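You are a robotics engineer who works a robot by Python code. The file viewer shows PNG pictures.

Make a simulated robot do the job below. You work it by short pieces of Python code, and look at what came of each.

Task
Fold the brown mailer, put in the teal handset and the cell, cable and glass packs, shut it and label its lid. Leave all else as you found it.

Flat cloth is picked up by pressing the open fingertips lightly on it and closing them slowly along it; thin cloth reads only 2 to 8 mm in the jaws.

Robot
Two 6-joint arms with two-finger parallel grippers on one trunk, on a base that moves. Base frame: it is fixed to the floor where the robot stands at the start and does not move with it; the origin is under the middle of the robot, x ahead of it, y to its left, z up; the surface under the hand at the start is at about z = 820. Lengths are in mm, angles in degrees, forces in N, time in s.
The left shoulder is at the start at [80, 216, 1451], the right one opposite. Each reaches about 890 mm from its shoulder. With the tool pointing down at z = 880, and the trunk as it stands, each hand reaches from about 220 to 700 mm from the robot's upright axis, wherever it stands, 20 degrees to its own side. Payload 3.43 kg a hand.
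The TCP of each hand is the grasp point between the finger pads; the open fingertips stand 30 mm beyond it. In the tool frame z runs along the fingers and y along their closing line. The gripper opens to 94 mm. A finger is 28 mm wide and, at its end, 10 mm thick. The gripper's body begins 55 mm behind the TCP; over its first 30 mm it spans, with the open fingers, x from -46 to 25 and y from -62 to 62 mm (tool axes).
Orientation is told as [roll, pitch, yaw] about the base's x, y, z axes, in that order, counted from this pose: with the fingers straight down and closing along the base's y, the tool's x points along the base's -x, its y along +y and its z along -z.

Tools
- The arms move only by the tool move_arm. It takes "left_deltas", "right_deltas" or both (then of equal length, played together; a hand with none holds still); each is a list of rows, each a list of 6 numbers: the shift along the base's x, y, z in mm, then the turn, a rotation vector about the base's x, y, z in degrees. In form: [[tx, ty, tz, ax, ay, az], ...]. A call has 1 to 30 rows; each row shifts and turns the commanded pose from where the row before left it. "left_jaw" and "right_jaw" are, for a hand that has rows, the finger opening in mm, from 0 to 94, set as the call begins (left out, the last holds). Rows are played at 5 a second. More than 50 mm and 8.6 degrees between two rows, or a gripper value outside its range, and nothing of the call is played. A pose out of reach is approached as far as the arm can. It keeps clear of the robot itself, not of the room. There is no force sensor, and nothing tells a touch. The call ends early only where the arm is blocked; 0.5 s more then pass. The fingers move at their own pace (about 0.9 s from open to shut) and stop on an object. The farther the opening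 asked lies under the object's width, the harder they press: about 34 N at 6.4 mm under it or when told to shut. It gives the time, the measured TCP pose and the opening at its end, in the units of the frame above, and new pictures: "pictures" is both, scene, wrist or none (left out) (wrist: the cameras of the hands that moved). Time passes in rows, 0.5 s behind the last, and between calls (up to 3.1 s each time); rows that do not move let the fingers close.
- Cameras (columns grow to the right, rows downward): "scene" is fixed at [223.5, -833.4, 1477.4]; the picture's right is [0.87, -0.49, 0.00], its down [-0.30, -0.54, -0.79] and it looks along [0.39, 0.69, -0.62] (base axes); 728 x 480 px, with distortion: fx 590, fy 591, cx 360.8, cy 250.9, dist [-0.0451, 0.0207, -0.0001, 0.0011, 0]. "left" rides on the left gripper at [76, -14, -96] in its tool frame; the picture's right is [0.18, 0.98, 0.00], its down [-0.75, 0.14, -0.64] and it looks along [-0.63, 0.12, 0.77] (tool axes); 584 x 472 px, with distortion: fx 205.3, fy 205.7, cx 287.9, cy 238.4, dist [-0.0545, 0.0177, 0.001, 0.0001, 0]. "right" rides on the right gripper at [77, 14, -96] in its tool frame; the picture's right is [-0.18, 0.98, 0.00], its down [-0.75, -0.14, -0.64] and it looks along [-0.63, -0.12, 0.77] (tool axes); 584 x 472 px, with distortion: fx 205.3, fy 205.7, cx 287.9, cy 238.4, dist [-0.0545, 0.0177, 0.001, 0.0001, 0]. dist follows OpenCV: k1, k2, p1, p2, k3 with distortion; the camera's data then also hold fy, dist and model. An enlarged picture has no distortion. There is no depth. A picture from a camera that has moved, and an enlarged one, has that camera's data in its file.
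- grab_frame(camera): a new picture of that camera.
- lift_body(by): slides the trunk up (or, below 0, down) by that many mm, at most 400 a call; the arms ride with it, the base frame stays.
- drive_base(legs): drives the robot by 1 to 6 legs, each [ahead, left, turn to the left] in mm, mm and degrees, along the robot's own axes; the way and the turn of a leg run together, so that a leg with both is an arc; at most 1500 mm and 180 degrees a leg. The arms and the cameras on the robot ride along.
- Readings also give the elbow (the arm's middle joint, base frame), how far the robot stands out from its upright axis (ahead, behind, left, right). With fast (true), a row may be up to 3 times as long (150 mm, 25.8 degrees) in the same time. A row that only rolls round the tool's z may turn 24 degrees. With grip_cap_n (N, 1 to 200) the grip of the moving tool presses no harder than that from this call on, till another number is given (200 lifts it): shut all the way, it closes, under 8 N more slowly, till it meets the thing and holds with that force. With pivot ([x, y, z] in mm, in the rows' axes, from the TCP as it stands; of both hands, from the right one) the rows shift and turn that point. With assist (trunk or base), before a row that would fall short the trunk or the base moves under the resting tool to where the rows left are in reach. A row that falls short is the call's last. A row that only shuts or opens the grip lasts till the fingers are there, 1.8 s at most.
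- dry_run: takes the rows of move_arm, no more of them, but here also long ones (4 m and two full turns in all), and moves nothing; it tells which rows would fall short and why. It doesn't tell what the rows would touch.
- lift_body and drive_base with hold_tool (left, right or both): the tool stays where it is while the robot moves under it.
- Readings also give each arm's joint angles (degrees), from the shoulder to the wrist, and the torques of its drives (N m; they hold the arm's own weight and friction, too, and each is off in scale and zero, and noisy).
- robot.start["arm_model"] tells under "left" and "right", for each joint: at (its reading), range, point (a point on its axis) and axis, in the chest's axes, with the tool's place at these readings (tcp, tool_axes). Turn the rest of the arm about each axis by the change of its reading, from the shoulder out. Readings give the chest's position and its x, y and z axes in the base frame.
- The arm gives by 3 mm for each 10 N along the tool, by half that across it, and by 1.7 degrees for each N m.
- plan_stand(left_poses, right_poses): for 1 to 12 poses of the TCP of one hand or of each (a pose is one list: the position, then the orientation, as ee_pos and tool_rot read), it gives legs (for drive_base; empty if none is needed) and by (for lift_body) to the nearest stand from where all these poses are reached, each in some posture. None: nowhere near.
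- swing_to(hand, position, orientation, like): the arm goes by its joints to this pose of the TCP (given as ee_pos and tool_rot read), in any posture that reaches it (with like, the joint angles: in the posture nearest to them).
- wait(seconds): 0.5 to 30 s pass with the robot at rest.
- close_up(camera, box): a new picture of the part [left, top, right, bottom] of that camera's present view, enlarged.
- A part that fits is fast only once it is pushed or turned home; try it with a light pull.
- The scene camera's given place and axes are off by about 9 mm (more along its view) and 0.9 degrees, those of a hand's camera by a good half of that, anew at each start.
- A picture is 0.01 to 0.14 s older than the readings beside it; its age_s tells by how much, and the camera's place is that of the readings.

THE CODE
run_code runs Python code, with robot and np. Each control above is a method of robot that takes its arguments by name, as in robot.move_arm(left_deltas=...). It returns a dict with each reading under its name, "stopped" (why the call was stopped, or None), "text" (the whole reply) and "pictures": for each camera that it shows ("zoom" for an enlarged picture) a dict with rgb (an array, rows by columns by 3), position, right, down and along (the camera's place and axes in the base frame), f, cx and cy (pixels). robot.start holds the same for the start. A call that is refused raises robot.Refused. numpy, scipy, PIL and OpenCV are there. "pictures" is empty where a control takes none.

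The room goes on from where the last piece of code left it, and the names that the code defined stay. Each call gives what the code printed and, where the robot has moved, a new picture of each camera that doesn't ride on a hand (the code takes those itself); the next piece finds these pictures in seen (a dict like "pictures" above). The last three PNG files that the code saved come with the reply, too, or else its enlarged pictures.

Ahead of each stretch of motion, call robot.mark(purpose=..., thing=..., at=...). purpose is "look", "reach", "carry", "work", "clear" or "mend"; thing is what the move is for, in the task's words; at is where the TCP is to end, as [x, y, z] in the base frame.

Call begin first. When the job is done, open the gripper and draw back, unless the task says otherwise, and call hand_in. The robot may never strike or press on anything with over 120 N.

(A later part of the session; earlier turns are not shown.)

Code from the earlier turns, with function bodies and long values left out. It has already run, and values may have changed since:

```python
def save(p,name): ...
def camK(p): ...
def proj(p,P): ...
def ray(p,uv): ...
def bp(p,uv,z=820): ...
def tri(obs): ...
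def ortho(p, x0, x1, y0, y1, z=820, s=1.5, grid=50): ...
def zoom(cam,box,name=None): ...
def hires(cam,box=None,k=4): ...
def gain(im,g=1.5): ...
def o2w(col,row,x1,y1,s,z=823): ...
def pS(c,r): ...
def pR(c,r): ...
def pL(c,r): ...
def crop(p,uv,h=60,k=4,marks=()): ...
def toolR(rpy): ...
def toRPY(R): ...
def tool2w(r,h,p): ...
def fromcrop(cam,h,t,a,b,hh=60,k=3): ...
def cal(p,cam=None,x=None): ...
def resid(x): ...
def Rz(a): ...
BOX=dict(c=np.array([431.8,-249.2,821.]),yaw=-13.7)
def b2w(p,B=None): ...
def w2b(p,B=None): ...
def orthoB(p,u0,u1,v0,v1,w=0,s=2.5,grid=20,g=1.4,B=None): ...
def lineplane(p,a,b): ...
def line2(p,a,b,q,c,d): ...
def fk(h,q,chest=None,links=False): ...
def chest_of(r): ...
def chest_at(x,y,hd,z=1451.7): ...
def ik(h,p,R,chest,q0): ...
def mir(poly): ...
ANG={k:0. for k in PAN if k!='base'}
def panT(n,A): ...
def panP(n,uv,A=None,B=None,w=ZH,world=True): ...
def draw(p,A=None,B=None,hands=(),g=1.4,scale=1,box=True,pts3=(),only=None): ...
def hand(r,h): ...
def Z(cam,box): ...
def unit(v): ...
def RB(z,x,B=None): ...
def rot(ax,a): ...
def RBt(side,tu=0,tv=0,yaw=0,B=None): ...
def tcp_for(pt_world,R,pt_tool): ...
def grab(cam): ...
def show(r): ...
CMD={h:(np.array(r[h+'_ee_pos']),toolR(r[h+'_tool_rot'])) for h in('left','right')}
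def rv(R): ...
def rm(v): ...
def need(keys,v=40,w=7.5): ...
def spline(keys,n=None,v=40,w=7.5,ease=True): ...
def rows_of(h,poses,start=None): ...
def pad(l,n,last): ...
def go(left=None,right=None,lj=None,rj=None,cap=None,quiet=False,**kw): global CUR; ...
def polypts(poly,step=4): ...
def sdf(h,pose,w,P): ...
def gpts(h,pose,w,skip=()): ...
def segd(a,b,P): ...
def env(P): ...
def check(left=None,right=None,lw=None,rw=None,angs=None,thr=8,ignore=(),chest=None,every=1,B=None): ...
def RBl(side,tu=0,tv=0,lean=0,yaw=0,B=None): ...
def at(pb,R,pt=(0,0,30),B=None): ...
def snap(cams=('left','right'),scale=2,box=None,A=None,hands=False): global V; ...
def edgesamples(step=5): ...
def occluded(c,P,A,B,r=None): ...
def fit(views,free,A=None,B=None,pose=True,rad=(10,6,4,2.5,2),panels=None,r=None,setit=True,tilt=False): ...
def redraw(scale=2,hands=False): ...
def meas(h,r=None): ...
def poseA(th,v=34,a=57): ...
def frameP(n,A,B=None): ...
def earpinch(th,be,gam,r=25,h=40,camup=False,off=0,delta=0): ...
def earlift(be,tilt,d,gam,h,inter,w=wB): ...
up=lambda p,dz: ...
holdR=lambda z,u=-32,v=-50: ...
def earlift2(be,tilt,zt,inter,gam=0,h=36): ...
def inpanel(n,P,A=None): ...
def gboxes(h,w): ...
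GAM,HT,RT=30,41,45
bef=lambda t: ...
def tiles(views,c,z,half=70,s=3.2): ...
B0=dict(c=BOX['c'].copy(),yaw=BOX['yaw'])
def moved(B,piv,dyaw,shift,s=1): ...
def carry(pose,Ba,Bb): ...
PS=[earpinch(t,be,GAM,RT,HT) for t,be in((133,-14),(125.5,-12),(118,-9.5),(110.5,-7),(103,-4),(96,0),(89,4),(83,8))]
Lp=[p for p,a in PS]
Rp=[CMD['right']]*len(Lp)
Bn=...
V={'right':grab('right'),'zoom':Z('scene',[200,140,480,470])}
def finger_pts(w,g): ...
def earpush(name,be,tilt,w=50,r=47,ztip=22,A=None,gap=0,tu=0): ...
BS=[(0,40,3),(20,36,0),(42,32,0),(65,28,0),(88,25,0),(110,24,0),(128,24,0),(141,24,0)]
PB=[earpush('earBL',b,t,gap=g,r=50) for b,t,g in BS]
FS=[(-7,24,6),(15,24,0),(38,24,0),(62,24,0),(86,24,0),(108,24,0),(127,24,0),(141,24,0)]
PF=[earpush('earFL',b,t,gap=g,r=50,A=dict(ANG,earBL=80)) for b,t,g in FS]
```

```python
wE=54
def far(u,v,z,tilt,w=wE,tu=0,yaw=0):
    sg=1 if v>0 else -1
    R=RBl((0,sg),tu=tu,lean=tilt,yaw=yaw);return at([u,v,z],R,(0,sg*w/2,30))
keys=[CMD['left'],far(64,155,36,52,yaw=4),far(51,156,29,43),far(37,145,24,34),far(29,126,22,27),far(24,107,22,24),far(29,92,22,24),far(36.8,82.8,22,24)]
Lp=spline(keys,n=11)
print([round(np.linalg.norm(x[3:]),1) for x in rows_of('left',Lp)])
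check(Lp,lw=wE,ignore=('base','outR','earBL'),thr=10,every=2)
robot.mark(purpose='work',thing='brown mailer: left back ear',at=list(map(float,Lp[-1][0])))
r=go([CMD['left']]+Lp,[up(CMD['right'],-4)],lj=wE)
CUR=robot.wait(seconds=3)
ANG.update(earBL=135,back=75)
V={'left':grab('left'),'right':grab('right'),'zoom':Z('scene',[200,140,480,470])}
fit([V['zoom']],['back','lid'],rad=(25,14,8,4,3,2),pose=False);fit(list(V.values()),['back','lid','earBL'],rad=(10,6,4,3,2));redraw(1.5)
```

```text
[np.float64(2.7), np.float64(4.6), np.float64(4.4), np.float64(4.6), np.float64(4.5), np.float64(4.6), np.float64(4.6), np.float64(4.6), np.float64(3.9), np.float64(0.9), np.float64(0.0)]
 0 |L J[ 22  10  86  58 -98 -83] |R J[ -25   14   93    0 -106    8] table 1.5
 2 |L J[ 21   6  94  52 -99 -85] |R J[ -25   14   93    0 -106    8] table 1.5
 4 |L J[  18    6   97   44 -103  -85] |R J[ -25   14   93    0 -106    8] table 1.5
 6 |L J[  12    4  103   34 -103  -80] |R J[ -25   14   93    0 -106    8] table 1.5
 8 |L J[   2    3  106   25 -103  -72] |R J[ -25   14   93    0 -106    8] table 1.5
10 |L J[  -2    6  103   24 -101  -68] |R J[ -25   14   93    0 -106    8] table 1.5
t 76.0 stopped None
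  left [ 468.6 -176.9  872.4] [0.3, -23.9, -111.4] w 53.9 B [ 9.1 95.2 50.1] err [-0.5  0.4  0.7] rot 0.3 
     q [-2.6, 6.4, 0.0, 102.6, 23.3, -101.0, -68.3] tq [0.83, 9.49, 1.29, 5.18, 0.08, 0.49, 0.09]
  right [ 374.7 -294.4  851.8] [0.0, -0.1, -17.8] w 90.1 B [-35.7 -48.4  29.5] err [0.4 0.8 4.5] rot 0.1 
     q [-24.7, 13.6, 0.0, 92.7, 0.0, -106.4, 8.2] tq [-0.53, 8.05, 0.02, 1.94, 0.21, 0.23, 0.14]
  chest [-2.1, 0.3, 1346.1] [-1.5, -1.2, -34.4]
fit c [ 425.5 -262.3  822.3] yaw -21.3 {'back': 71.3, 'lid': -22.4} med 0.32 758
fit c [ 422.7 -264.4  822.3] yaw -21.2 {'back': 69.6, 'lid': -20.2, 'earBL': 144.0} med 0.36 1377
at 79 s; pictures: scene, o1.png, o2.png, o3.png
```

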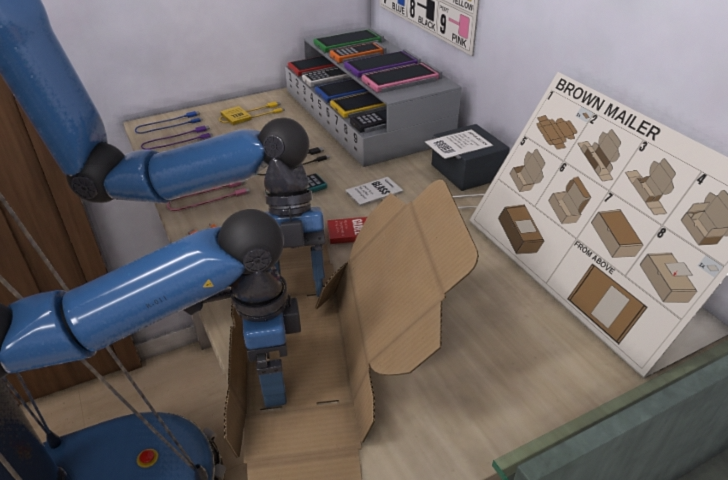

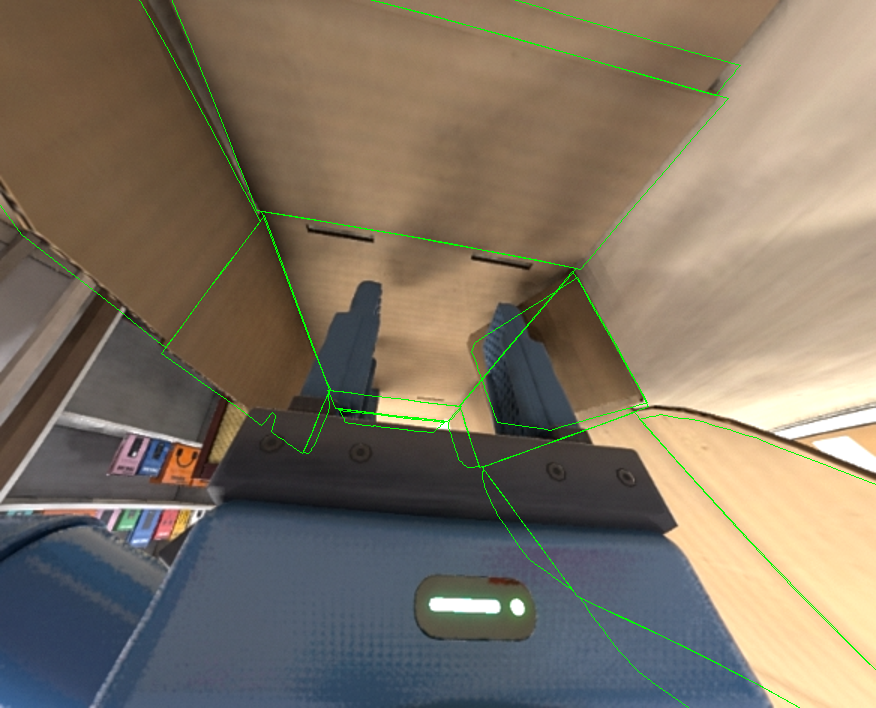

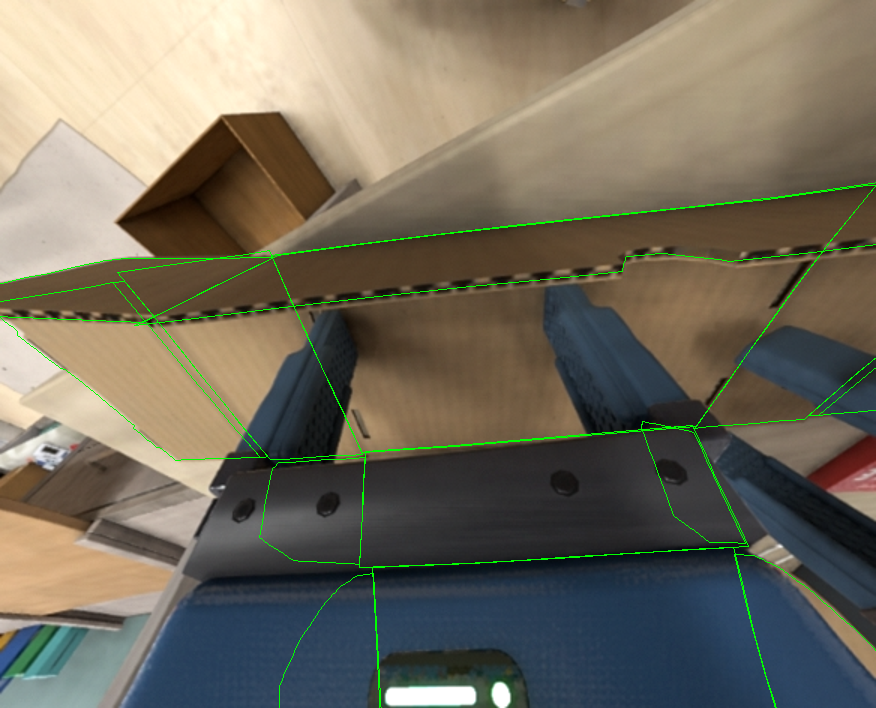

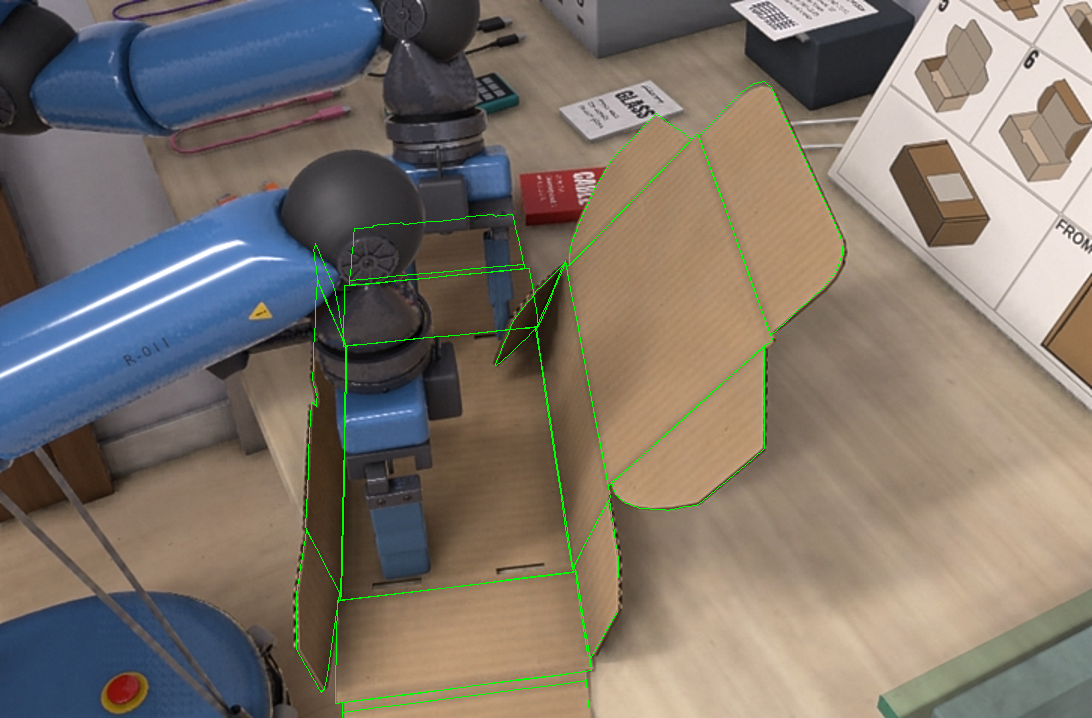

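```python
BOX['c'][:2]=[425.5,-262.3];BOX['yaw']=-21.3
ANG.update(back=76,lid=-22.5,earBL=82,earFL=-7)
k1=[CMD['left'],far(24,112,25,24),far(14,140,50,22),far(-15,152,86,20),far(-92,160,84,20),far(-111,160,50,22),far(-108,160,22,24)]
L1=spline(k1,v=36)
k2=[L1[-1],far(-80,160,22,24),far(-57,157,22,24),far(-37,147,22,24),far(-29,128,22,24),far(-24,109,22,24),far(-29,93,22,24),far(-37,82.5,22,24)]
L2=spline(k2,n=8)
check(L1,lw=wE,ignore=('base','outR'),thr=12)
print(robot.dry_run(left_deltas=rows_of('left',L1+L2))['text'])
```

```text
0 |L J[   0    5  105   24 -103  -70] earBL:fin -7.4 |R J[ -25   14   92    0 -105    8] table -2.5
 1 |L J[   3    3  110   24 -107  -72] earBL:tip -1.5 |R J[ -25   14   92    0 -105    8] table -2.5
 2 |L J[   5    3  116   23 -113  -72] |R J[ -25   14   92    0 -105    8] table -2.5
 3 |L J[   4   -1  123   22 -115  -70] SHORT 10 |R J[ -25   14   92    0 -105    8] table -2.5
 4 |L J[   4   -6  129   22 -115  -70] SHORT 11 |R J[ -25   14   92    0 -105    8] table -2.5
 5 |L J[   4  -12  134   22 -115  -70] SHORT 9 |R J[ -25   14   92    0 -105    8] table -2.5
 6 |L J[   4  -15  134   23 -114  -71] |R J[ -25   14   92    0 -105    8] table -2.5
 7 |L J[   6  -18  130   24 -107  -75] earFL:fin 9.4 |R J[ -25   14   92    0 -105    8] table -2.5
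 8 |L J[   7  -18  127   25 -105  -76] earFL:fin 5.6 |R J[ -25   14   92    0 -105    8] table -2.5
left hand would fall short: row 4 (row 4: joint 5 at its end (1 is at the shoulder); short by 18.0 mm and 1.0 degrees; another posture of the arm reaches the last pose; with assist the robot looks for a place from which the rows are in reach)
at 79 s; pictures: scene
```

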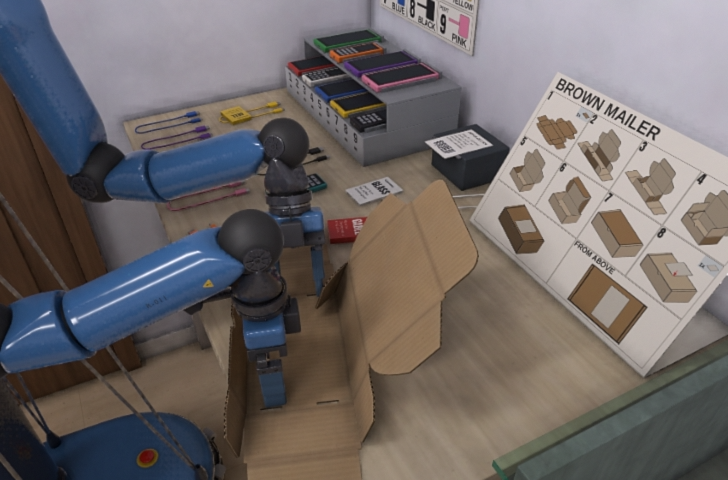

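```python
robot.mark(purpose='reach',thing='brown mailer: left front ear',at=list(map(float,far(-108,160,22,24)[0])))
r=go([far(30,95,22,24),far(18,122,22,24),far(4,150,20,24)],quiet=True)
DZ=95
r=robot.lift_body(by=DZ,hold_tool='right');CUR=r
CMD['left']=up(CMD['left'],DZ);show(r)
V={'left':grab('left'),'right':grab('right'),'zoom':Z('scene',[200,140,480,470])}
fit([V['zoom']],['back','lid'],rad=(25,14,8,4,3,2),pose=False)
a,b=fit([V['left'],V['zoom']],['earBL'],rad=(10,6,4,3,2),setit=False);ANG['earBL']=a['earBL']
redraw(1.5)
```

```text
t 82.1 stopped None
  left [ 461.9 -102.7  963.9] [0.3, -23.8, -111.4] w 54.0 B [-24.1 161.9 141.6] err [-1.1  0.1 -0.8] rot 0.3 
     q [6.9, -0.7, 0.0, 110.5, 24.6, -105.5, -76.4] tq [0.48, 6.77, 1.37, 5.77, 0.17, 0.2, 0.17]
  right [ 374.8 -294.4  851.7] [0.0, -0.1, -17.8] w 90.1 B [-35.6 -48.3  29.4] err [0.5 0.8 4.4] rot 0.1 
     q [-24.7, 13.4, 0.0, 76.1, 0.0, -89.5, 8.2] tq [-0.27, 7.55, -0.16, 2.0, 0.32, 0.41, 0.15]
  chest [-2.2, 2.0, 1442.2] [-1.5, -1.2, -34.4]
fit c [ 425.5 -262.3  822.3] yaw -21.3 {'back': 70.5, 'lid': -22.3} med 0.31 761
fit c [ 424.4 -263.8  822.3] yaw -21.1 {'earBL': 81.4} med 0.46 1319
at 82 s; pictures: scene, o1.png, o2.png, o3.png
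```

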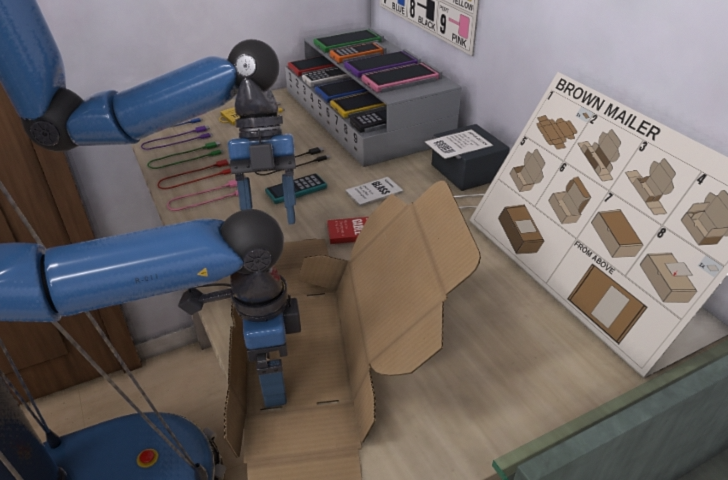

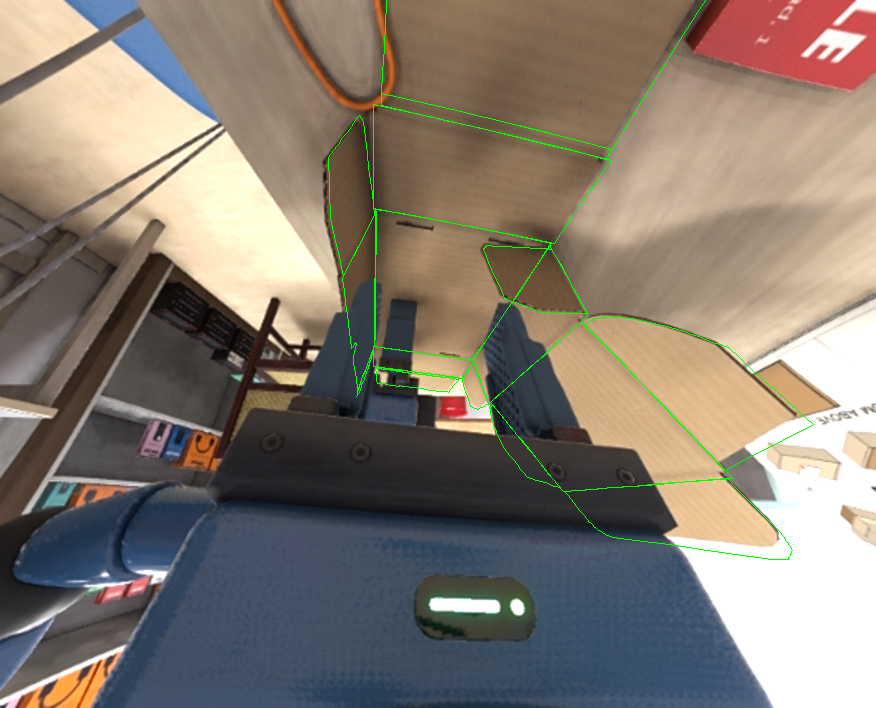

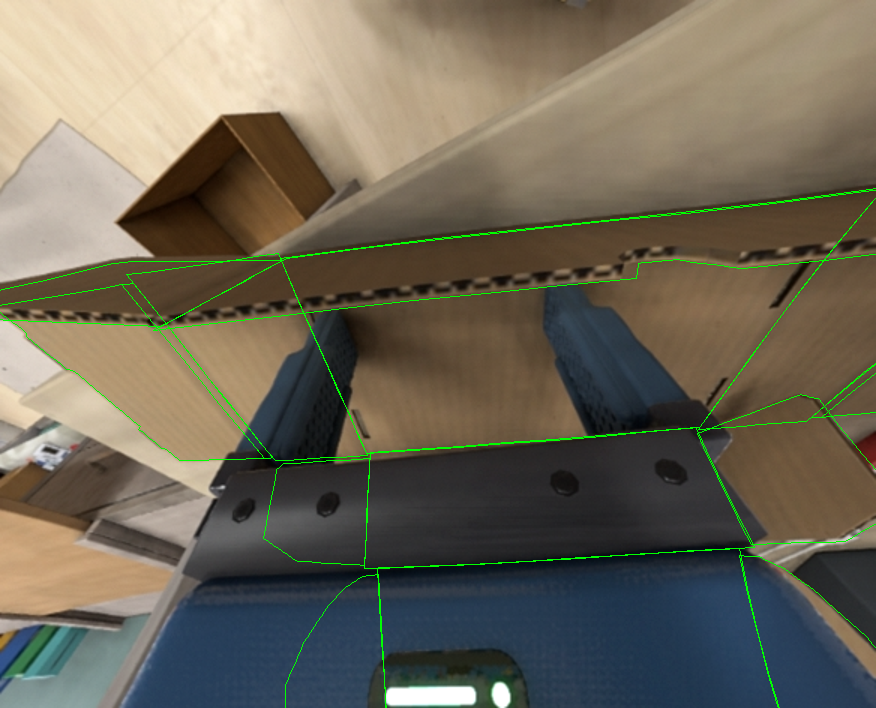

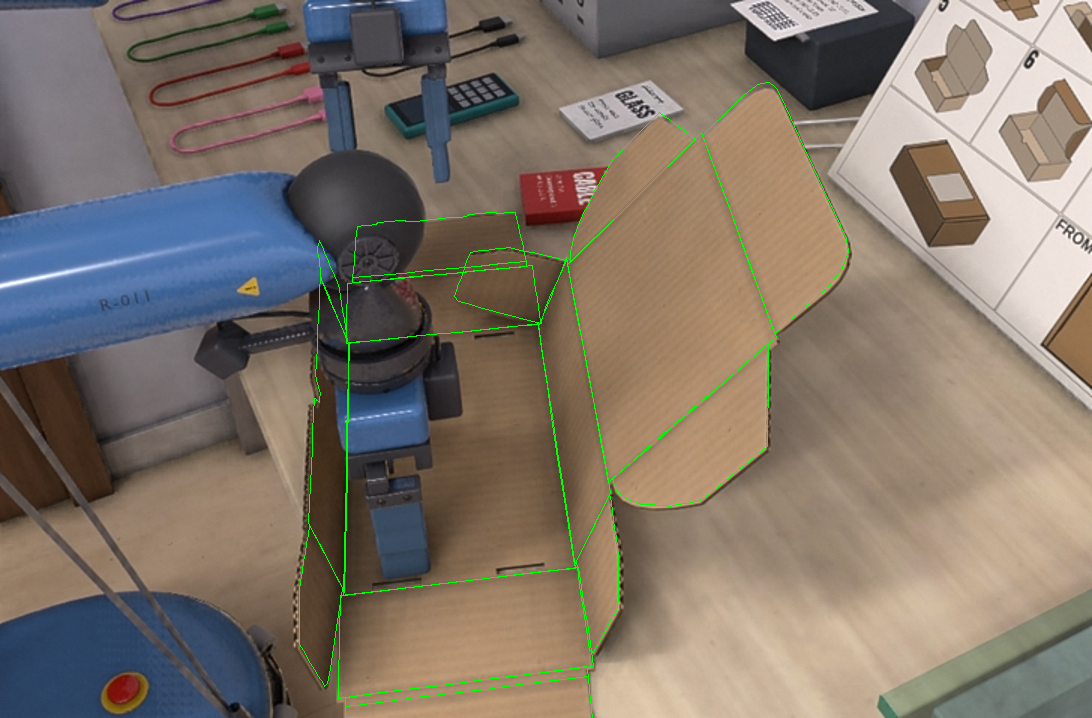

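```python
BOX['c'][:2]=[424.4,-263.2];BOX['yaw']=-21.2
k1=[CMD['left'],far(-60,158,100,22),far(-108,160,66,22),far(-109,160,22,24)]
L1=spline(k1,v=42)
k2=[L1[-1],far(-80,160,22,24),far(-57,157,22,24),far(-37,147,22,24),far(-29,128,22,24),far(-24,109,22,24),far(-29,93,22,24),far(-37,82.5,22,24)]
L2=spline(k2,n=8)
check(L1,lw=wE,ignore=('base','outR'),thr=12)
d=robot.dry_run(left_deltas=rows_of('left',L1+L2))['text'];print(d)
if d.startswith('every'):
    r=go(L1,quiet=True)
    robot.mark(purpose='work',thing='brown mailer: left front ear',at=list(map(float,L2[-1][0])))
    r=go(L2)
    CUR=robot.wait(seconds=3)
    ANG.update(earFL=141,front=83)
    V={'left':grab('left'),'right':grab('right'),'zoom':Z('scene',[200,140,480,470])}
    a,b=fit(list(V.values()),['front','earFL'],rad=(10,6,4,3,2),setit=False);ANG.update(a);redraw(1.5)
```

```text
0 |L J[   6   -4  113   24 -105  -76] |R J[-25  14  74   0 -88   8] table -2.5
 1 |L J[   6   -9  117   23 -104  -76] |R J[-25  14  74   0 -88   8] table -2.5
 2 |L J[   5  -15  120   22 -101  -76] |R J[-25  14  74   0 -88   8] table -2.5
 3 |L J[  4 -19 119  22 -96 -78] |R J[-25  14  74   0 -88   8] table -2.5
 4 |L J[  5 -20 114  23 -91 -81] earFL:fin 9.1 |R J[-25  14  74   0 -88   8] table -2.5
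 5 |L J[  6 -19 111  24 -88 -83] earFL:fin 6.6 |R J[-25  14  74   0 -88   8] table -2.5
every row is in reach
t 85.6 stopped None
  left [ 399.8 -151.4  871.5] [0.2, -23.7, -111.3] w 54.6 B [-63.4  95.3  49.2] err [ 0.8  0.4 -0.2] rot 0.4 
     q [-6.4, -5.8, 0.0, 99.2, 22.2, -85.3, -70.8] tq [0.25, 5.15, 1.3, 5.88, 0.32, 0.34, 0.09]
  right [ 375.1 -294.6  851.8] [0.0, -0.1, -17.8] w 89.3 B [-34.6 -47.1  29.5] err [0.8 0.6 4.5] rot 0.1 
     q [-24.7, 13.4, 0.0, 76.1, 0.0, -89.5, 8.2] tq [-0.58, 7.57, -0.32, 1.93, 0.5, 0.35, 0.06]
  chest [-2.0, 1.8, 1442.2] [-1.5, -1.3, -34.4]
fit c [ 423.3 -265.8  822.3] yaw -20.8 {'front': 80.2, 'earFL': 133.5} med 0.49 1315
at 89 s; pictures: scene, o1.png, o2.png, o3.png
```

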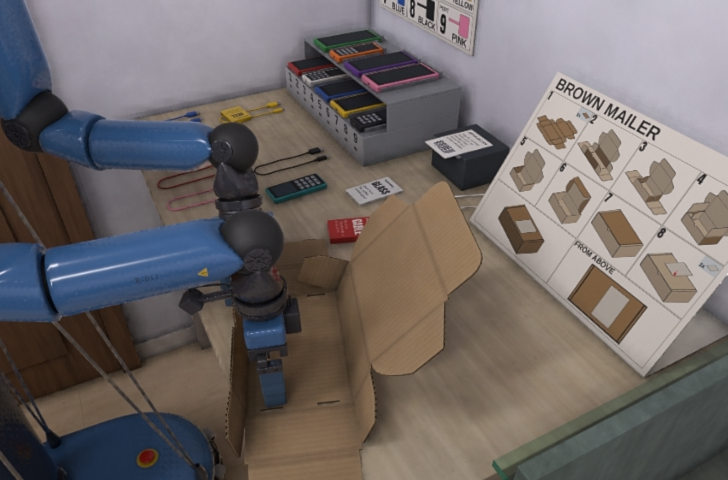

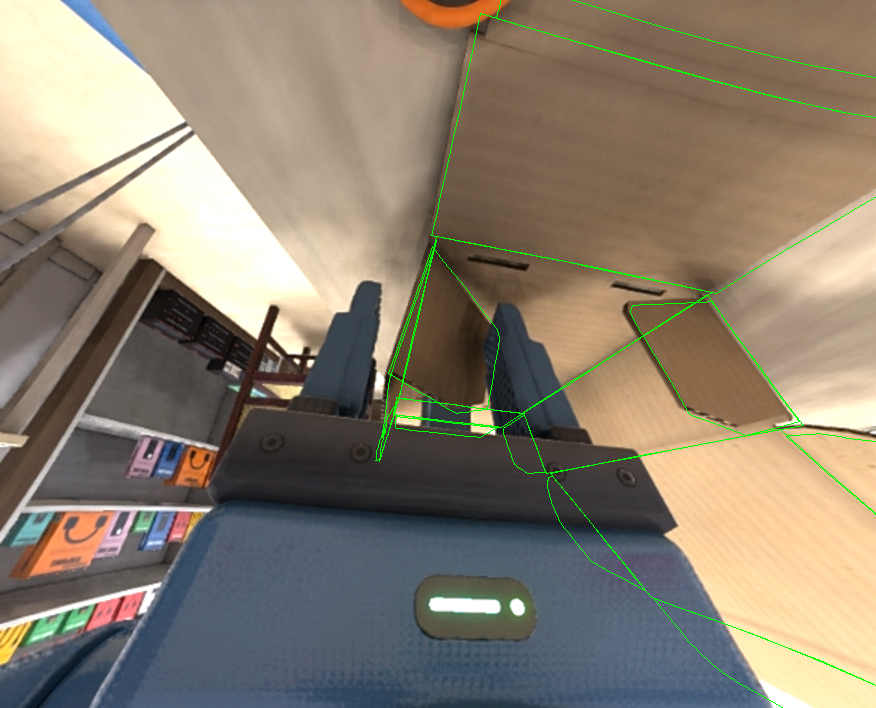

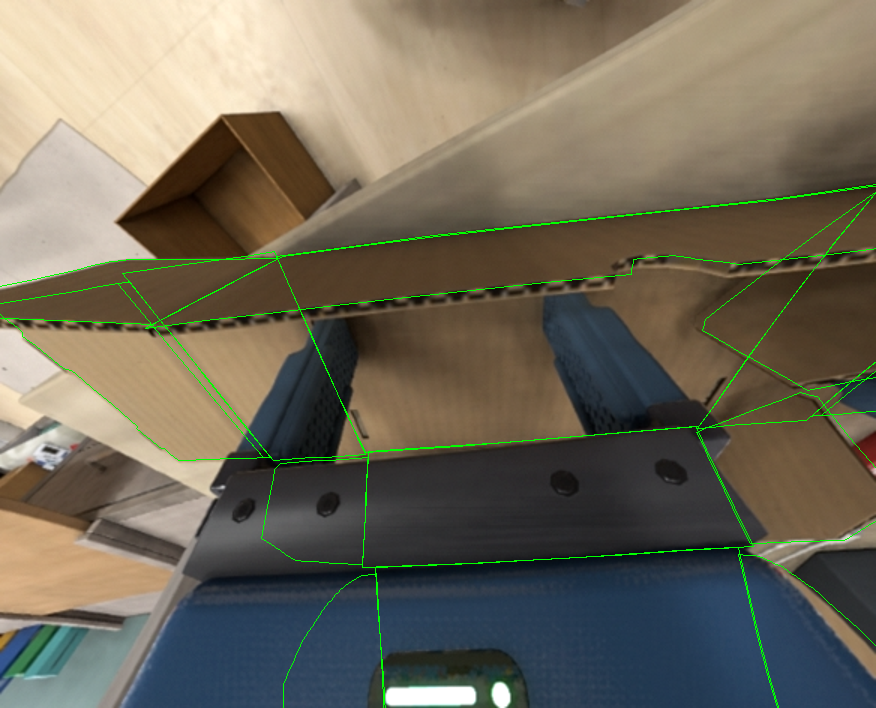

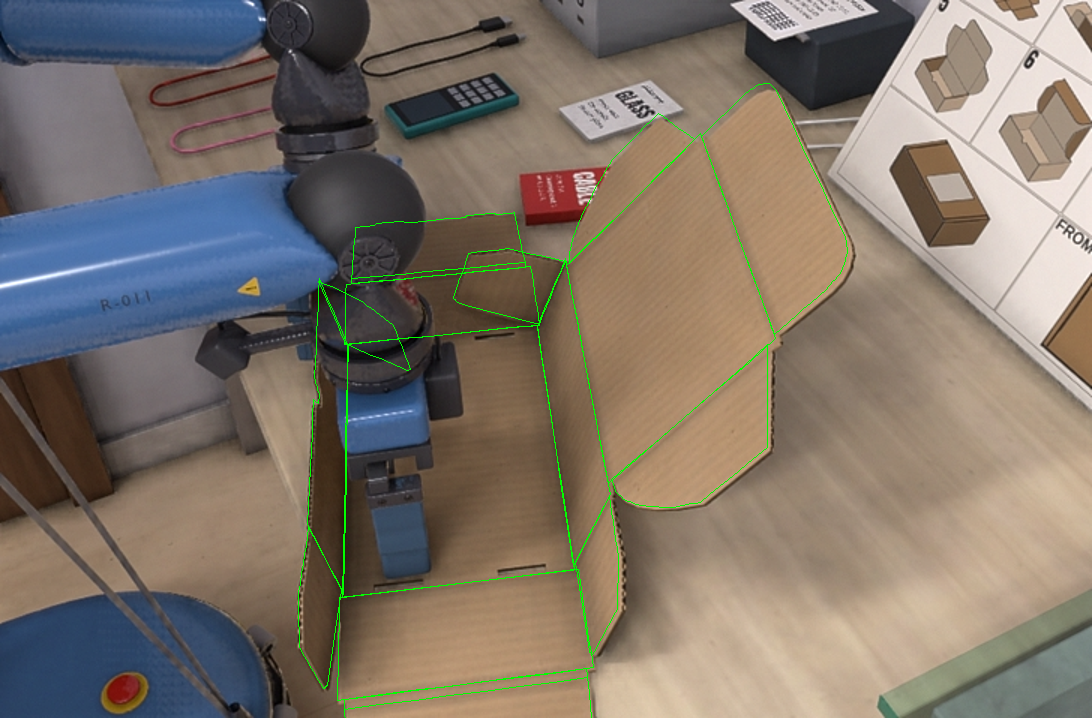

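```python
pe=far(-46,82.5,22,24,w=42)
r=go([pe],lj=42);CUR=robot.wait(seconds=3)
V={'left':grab('left'),'right':grab('right'),'zoom':Z('scene',[200,140,480,470])}
ANG.update(earFL=145)
a,b=fit(list(V.values()),['front','earFL','earBL'],rad=(10,6,4,3,2),setit=False);ANG.update(a)
fit([V['zoom']],['back','lid'],rad=(5,4,3,2));redraw(1.5)
def rel(n,pose,A):
    F=frameP(n,A);o=panP(n,[0,0],A);return (F.T@(pose[0]-o),F.T@pose[1])
def unrel(n,rp,A):
    F=frameP(n,A);o=panP(n,[0,0],A);return (o+F@rp[0],F@rp[1])
```

```text
t 89.3 stopped None
  left [ 396.4 -149.   871.7] [0.5, -23.7, -111.2] w 40.1 B [-67.4  96.3  49.4] err [ 0.2  1.7 -0. ] rot 0.6 
     q [-6.6, -6.4, 0.0, 99.9, 22.2, -85.1, -70.6] tq [-0.19, 5.43, 1.26, 6.23, 0.16, 0.48, 0.17]
  right [ 375.2 -294.6  851.8] [0.0, -0.1, -17.8] w 89.3 B [-34.5 -47.1  29.5] err [0.9 0.6 4.5] rot 0.1 
     q [-24.7, 13.4, 0.0, 76.1, 0.0, -89.5, 8.2] tq [-0.51, 7.78, -0.46, 2.06, 0.32, 0.3, 0.11]
  chest [-1.9, 1.8, 1442.2] [-1.5, -1.2, -34.4]
fit c [ 423.3 -266.   822.3] yaw -20.9 {'front': 78.3, 'earFL': 140.5, 'earBL': 80.3} med 0.47 1352
fit c [ 424.3 -265.1  822.3] yaw -21.1 {'back': 69.8, 'lid': -21.4} med 0.40 816
at 92 s; pictures: scene, o1.png, o2.png, o3.png
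```

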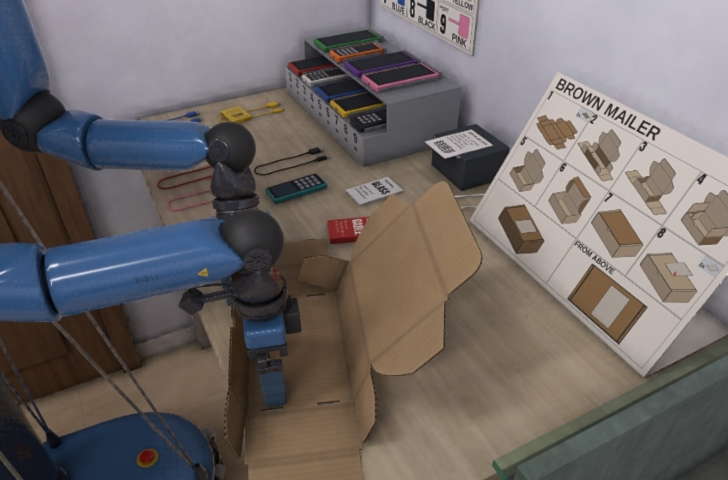

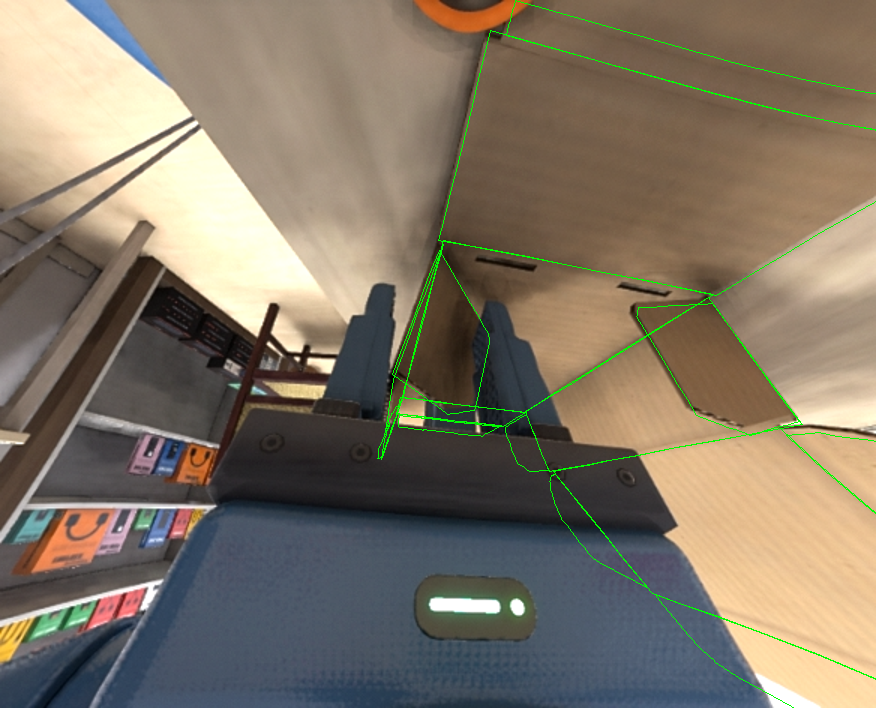

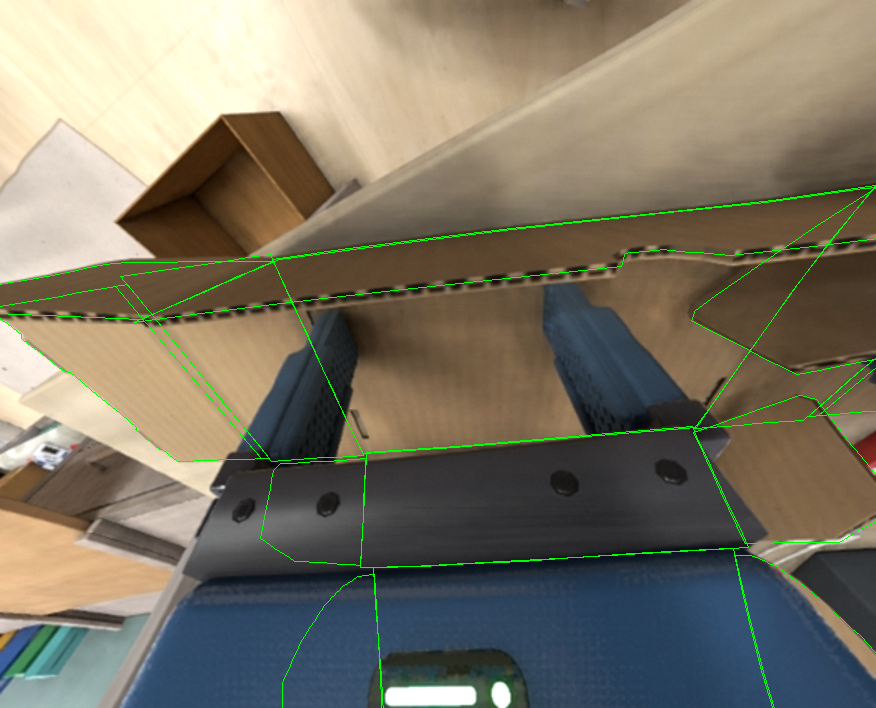

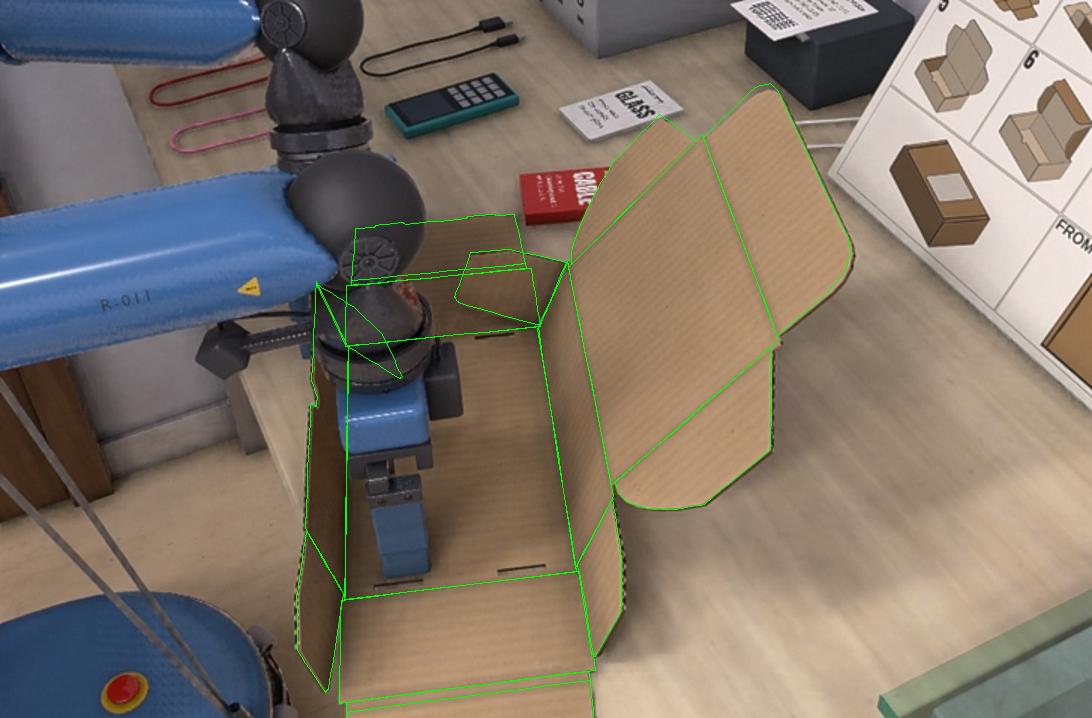

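```python
BOX['c'][:2]=[424.0,-265.2];BOX['yaw']=-21.05
Af=dict(ANG,back=87,earBL=90,earFL=80,front=80)
hf=at([28,110.5,0],RBt((-1,0)))
RP=rel('earBL',hf,Af)
ANG.update(earFL=80,front=80)
pg=unrel('earBL',RP,ANG);back=lambda p,d:(p[0]-p[1][:,2]*d,p[1])
L1=spline([CMD['left'],far(-36,92,22,24,w=42),far(-35,122,24,24,w=42),far(-34,156,36,22,w=42)],n=4)
mid=at([-25,160,88],RBl((0,1),tu=3,lean=12,yaw=30))
L2=spline([L1[-1],mid,back(pg,74)],v=40,w=8)
L3=spline([L2[-1],pg],n=4)
check(L1+L2+L3,lw=[42]*4+[24]*40,ignore=('base','outR'),thr=9)
print(robot.dry_run(left_deltas=rows_of('left',L1+L2+L3))['text'])
```

```text
0 |L J[ -4  -5  98  23 -86 -73] front:fin -5.5 earFL:fin -7.4 |R J[-25  14  74   0 -88   8] table -2.5
 1 |L J[  0  -6  99  23 -88 -77] front:tip 0.2 earFL:tip -4.7 |R J[-25  14  74   0 -88   8] table -2.5
 2 |L J[  4  -7 102  22 -91 -79] |R J[-25  14  74   0 -88   8] table -2.5
 3 |L J[  5  -7 103  22 -93 -80] |R J[-25  14  74   0 -88   8] table -2.5
 4 |L J[  4  -7 105  20 -94 -75] |R J[-25  14  74   0 -88   8] table -2.5
 5 |L J[  3  -6 108  17 -97 -66] |R J[-25  14  74   0 -88   8] table -2.5
 6 |L J[  1  -5 110  15 -99 -57] |R J[-25  14  74   0 -88   8] table -2.5
 7 |L J[   0   -3  110   12 -101  -49] |R J[-25  14  74   0 -88   8] table -2.5
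 8 |L J[  -2   -1  109    9 -103  -41] |R J[-25  14  74   0 -88   8] table -2.5
 9 |L J[  -2    2  106    7 -105  -34] |R J[-25  14  74   0 -88   8] table -2.5
10 |L J[  -3    5  102    6 -107  -27] |R J[-25  14  74   0 -88   8] table -2.5
11 |L J[  -4    8   98    5 -109  -20] |R J[-25  14  74   0 -88   8] table -2.5
12 |L J[  -5   12   93    5 -111  -13] |R J[-25  14  74   0 -88   8] table -2.5
13 |L J[  -5   16   87    5 -112   -6] |R J[-25  14  74   0 -88   8] table -2.5
14 |L J[  -5   20   80    5 -112    1] |R J[-25  14  74   0 -88   8] table -2.5
15 |L J[  -6   25   72    6 -112    8] |R J[-25  14  74   0 -88   8] table -2.5
16 |L J[  -6   27   69    6 -112   11] |R J[-25  14  74   0 -88   8] table -2.5
17 |L J[  -6   26   67    6 -109   11] |R J[-25  14  74   0 -88   8] table -2.5
18 |L J[  -6   25   64    6 -106   11] earBL:rib 8.8 |R J[-25  14  74   0 -88   8] table -2.5
19 |L J[  -6   25   61    6 -102   10] earBL:rib 8.8 dustL:bk 8.0 |R J[-25  14  74   0 -88   8] table -2.5
20 |L J[  -7   24   60    6 -100   10] earBL:rib 8.8 dustL:bk 4.9 outL:tip 7.9 |R J[-25  14  74   0 -88   8] table -2.5
every row is in reach
at 92 s; pictures: scene
```

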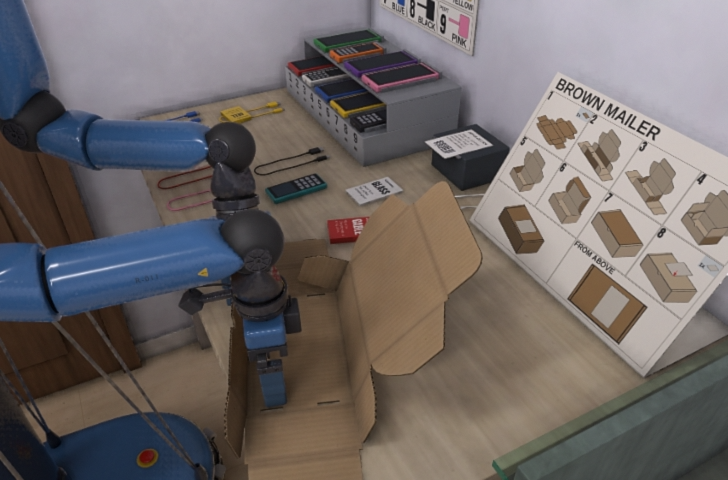

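```python
robot.mark(purpose='reach',thing='brown mailer: left back ear, to hold the box',at=list(map(float,pg[0])))
r=go(L1,quiet=True)
r=go(L2+L3[:3],lj=24)
V={'left':grab('left'),'right':grab('right'),'zoom':Z('scene',[200,140,480,470])}
a,b=fit(list(V.values()),['front','earFL','earBL','back','lid'],rad=(10,6,4,3,2),setit=False);ANG.update(front=a['front'],earFL=a['earFL']);redraw(1.5)
```

```text
t 97.2 stopped None
  left [ 506.2 -169.2  873.2] [-3.2, 17.0, -31.1] w 24.1 B [ 42.2 119.1  50.9] err [-0.1  1.1  0.4] rot 0.3 
     q [-6.5, 24.2, 0.0, 62.1, 6.1, -102.5, 10.6] tq [0.15, 13.41, 1.35, 5.36, -0.17, -0.17, 0.1]
  right [ 375.3 -294.6  851.8] [0.0, -0.1, -17.8] w 89.5 B [-34.9 -44.9  29.5] err [1.  0.6 4.5] rot 0.1 
     q [-24.7, 13.4, 0.0, 76.1, 0.0, -89.5, 8.2] tq [-0.34, 7.7, -0.12, 1.2, 0.28, 0.38, 0.14]
  chest [-1.7, 1.8, 1442.2] [-1.5, -1.2, -34.4]
fit c [ 423.3 -265.4  822.3] yaw -21.3 {'front': 80.6, 'earFL': 82.1, 'earBL': 81.0, 'back': 68.3, 'lid': -20.1} med 0.41 1430
at 97 s; pictures: scene, o1.png, o2.png, o3.png
```

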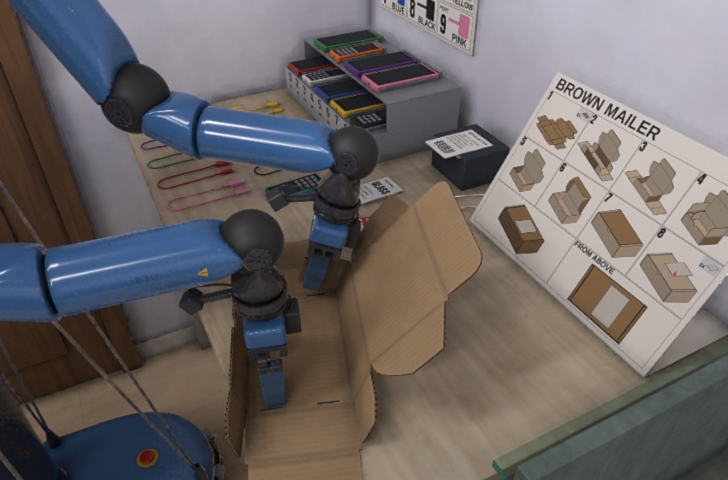

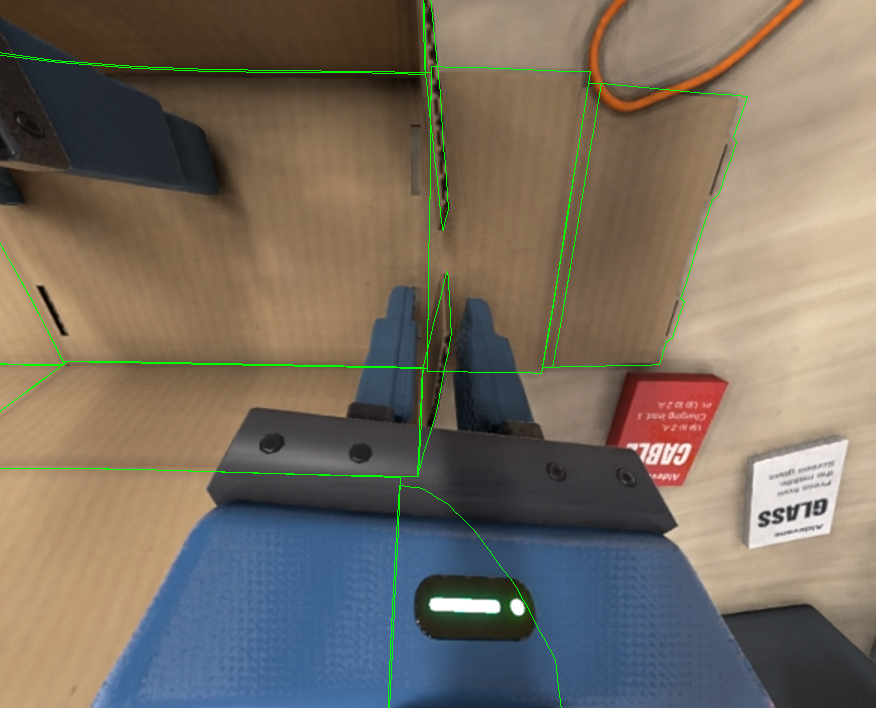

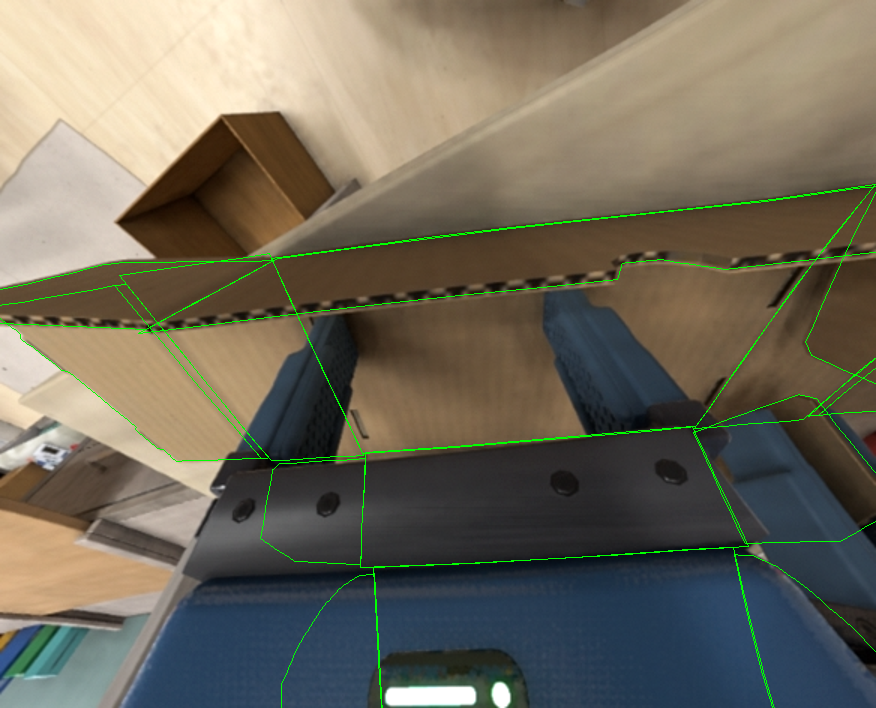

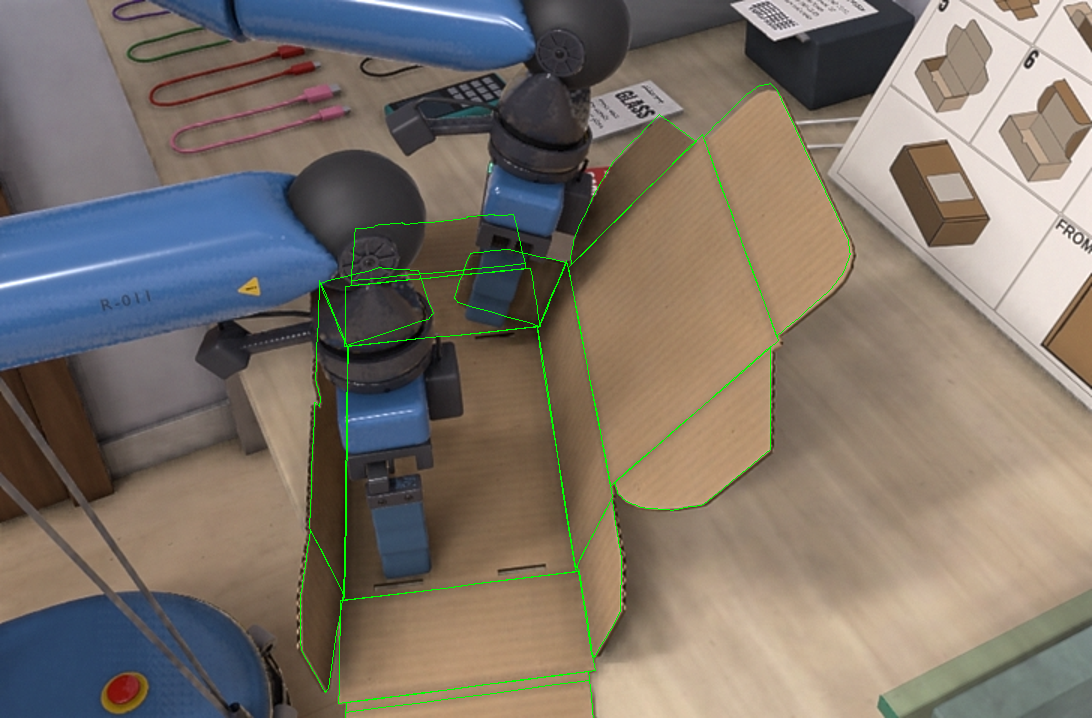

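```python
ANG.update(back=69,earBL=81)
pg=unrel('earBL',RP,ANG)
r=go([pg],quiet=True);r=go([pg],lj=0,quiet=True);print(r['left_gripper_width'])
Lp=[unrel('earBL',RP,dict(ANG,back=69+18*s,earBL=81+9*s)) for s in(.2,.5,.8,1)]
Lp.append(up(Lp[-1],-6))
robot.mark(purpose='work',thing='brown mailer: back wall, held upright',at=list(map(float,Lp[-1][0])))
r=go(Lp)
ANG.update(back=87,earBL=90)
V={'left':grab('left'),'right':grab('right'),'zoom':Z('scene',[200,140,480,470])}
fit([V['zoom']],['back','lid','earBR'],rad=(6,4,3,2));redraw(1.5)
```

```text
6.6
t 99.8 stopped None
  left [ 489.2 -172.2  852.4] [0.1, 0.1, -21.4] w 6.6 B [ 27.4 110.2  30.1] err [-0.6 -0.1  6.1] rot 0.4 
     q [-10.9, 12.5, 0.0, 77.1, 0.1, -89.9, 23.8] tq [0.34, 8.28, 1.23, 1.92, -0.41, 1.68, 0.36]
  right [ 375.5 -294.6  851.8] [0.1, -0.3, -18.0] w 89.5 B [-34.7 -44.9  29.5] err [1.2 0.6 4.5] rot 0.3 
     q [-24.6, 13.5, 0.0, 75.8, 0.0, -89.1, 8.3] tq [-0.95, 6.67, -0.22, 1.17, 0.52, -0.62, 0.0]
  chest [-2.5, 1.8, 1441.1] [-1.4, -1.2, -34.4]
fit c [ 425.  -266.5  822.3] yaw -21.5 {'back': 87.7, 'lid': -22.1, 'earBR': -0.8} med 0.29 802
at 100 s; pictures: scene, o1.png, o2.png, o3.png
```

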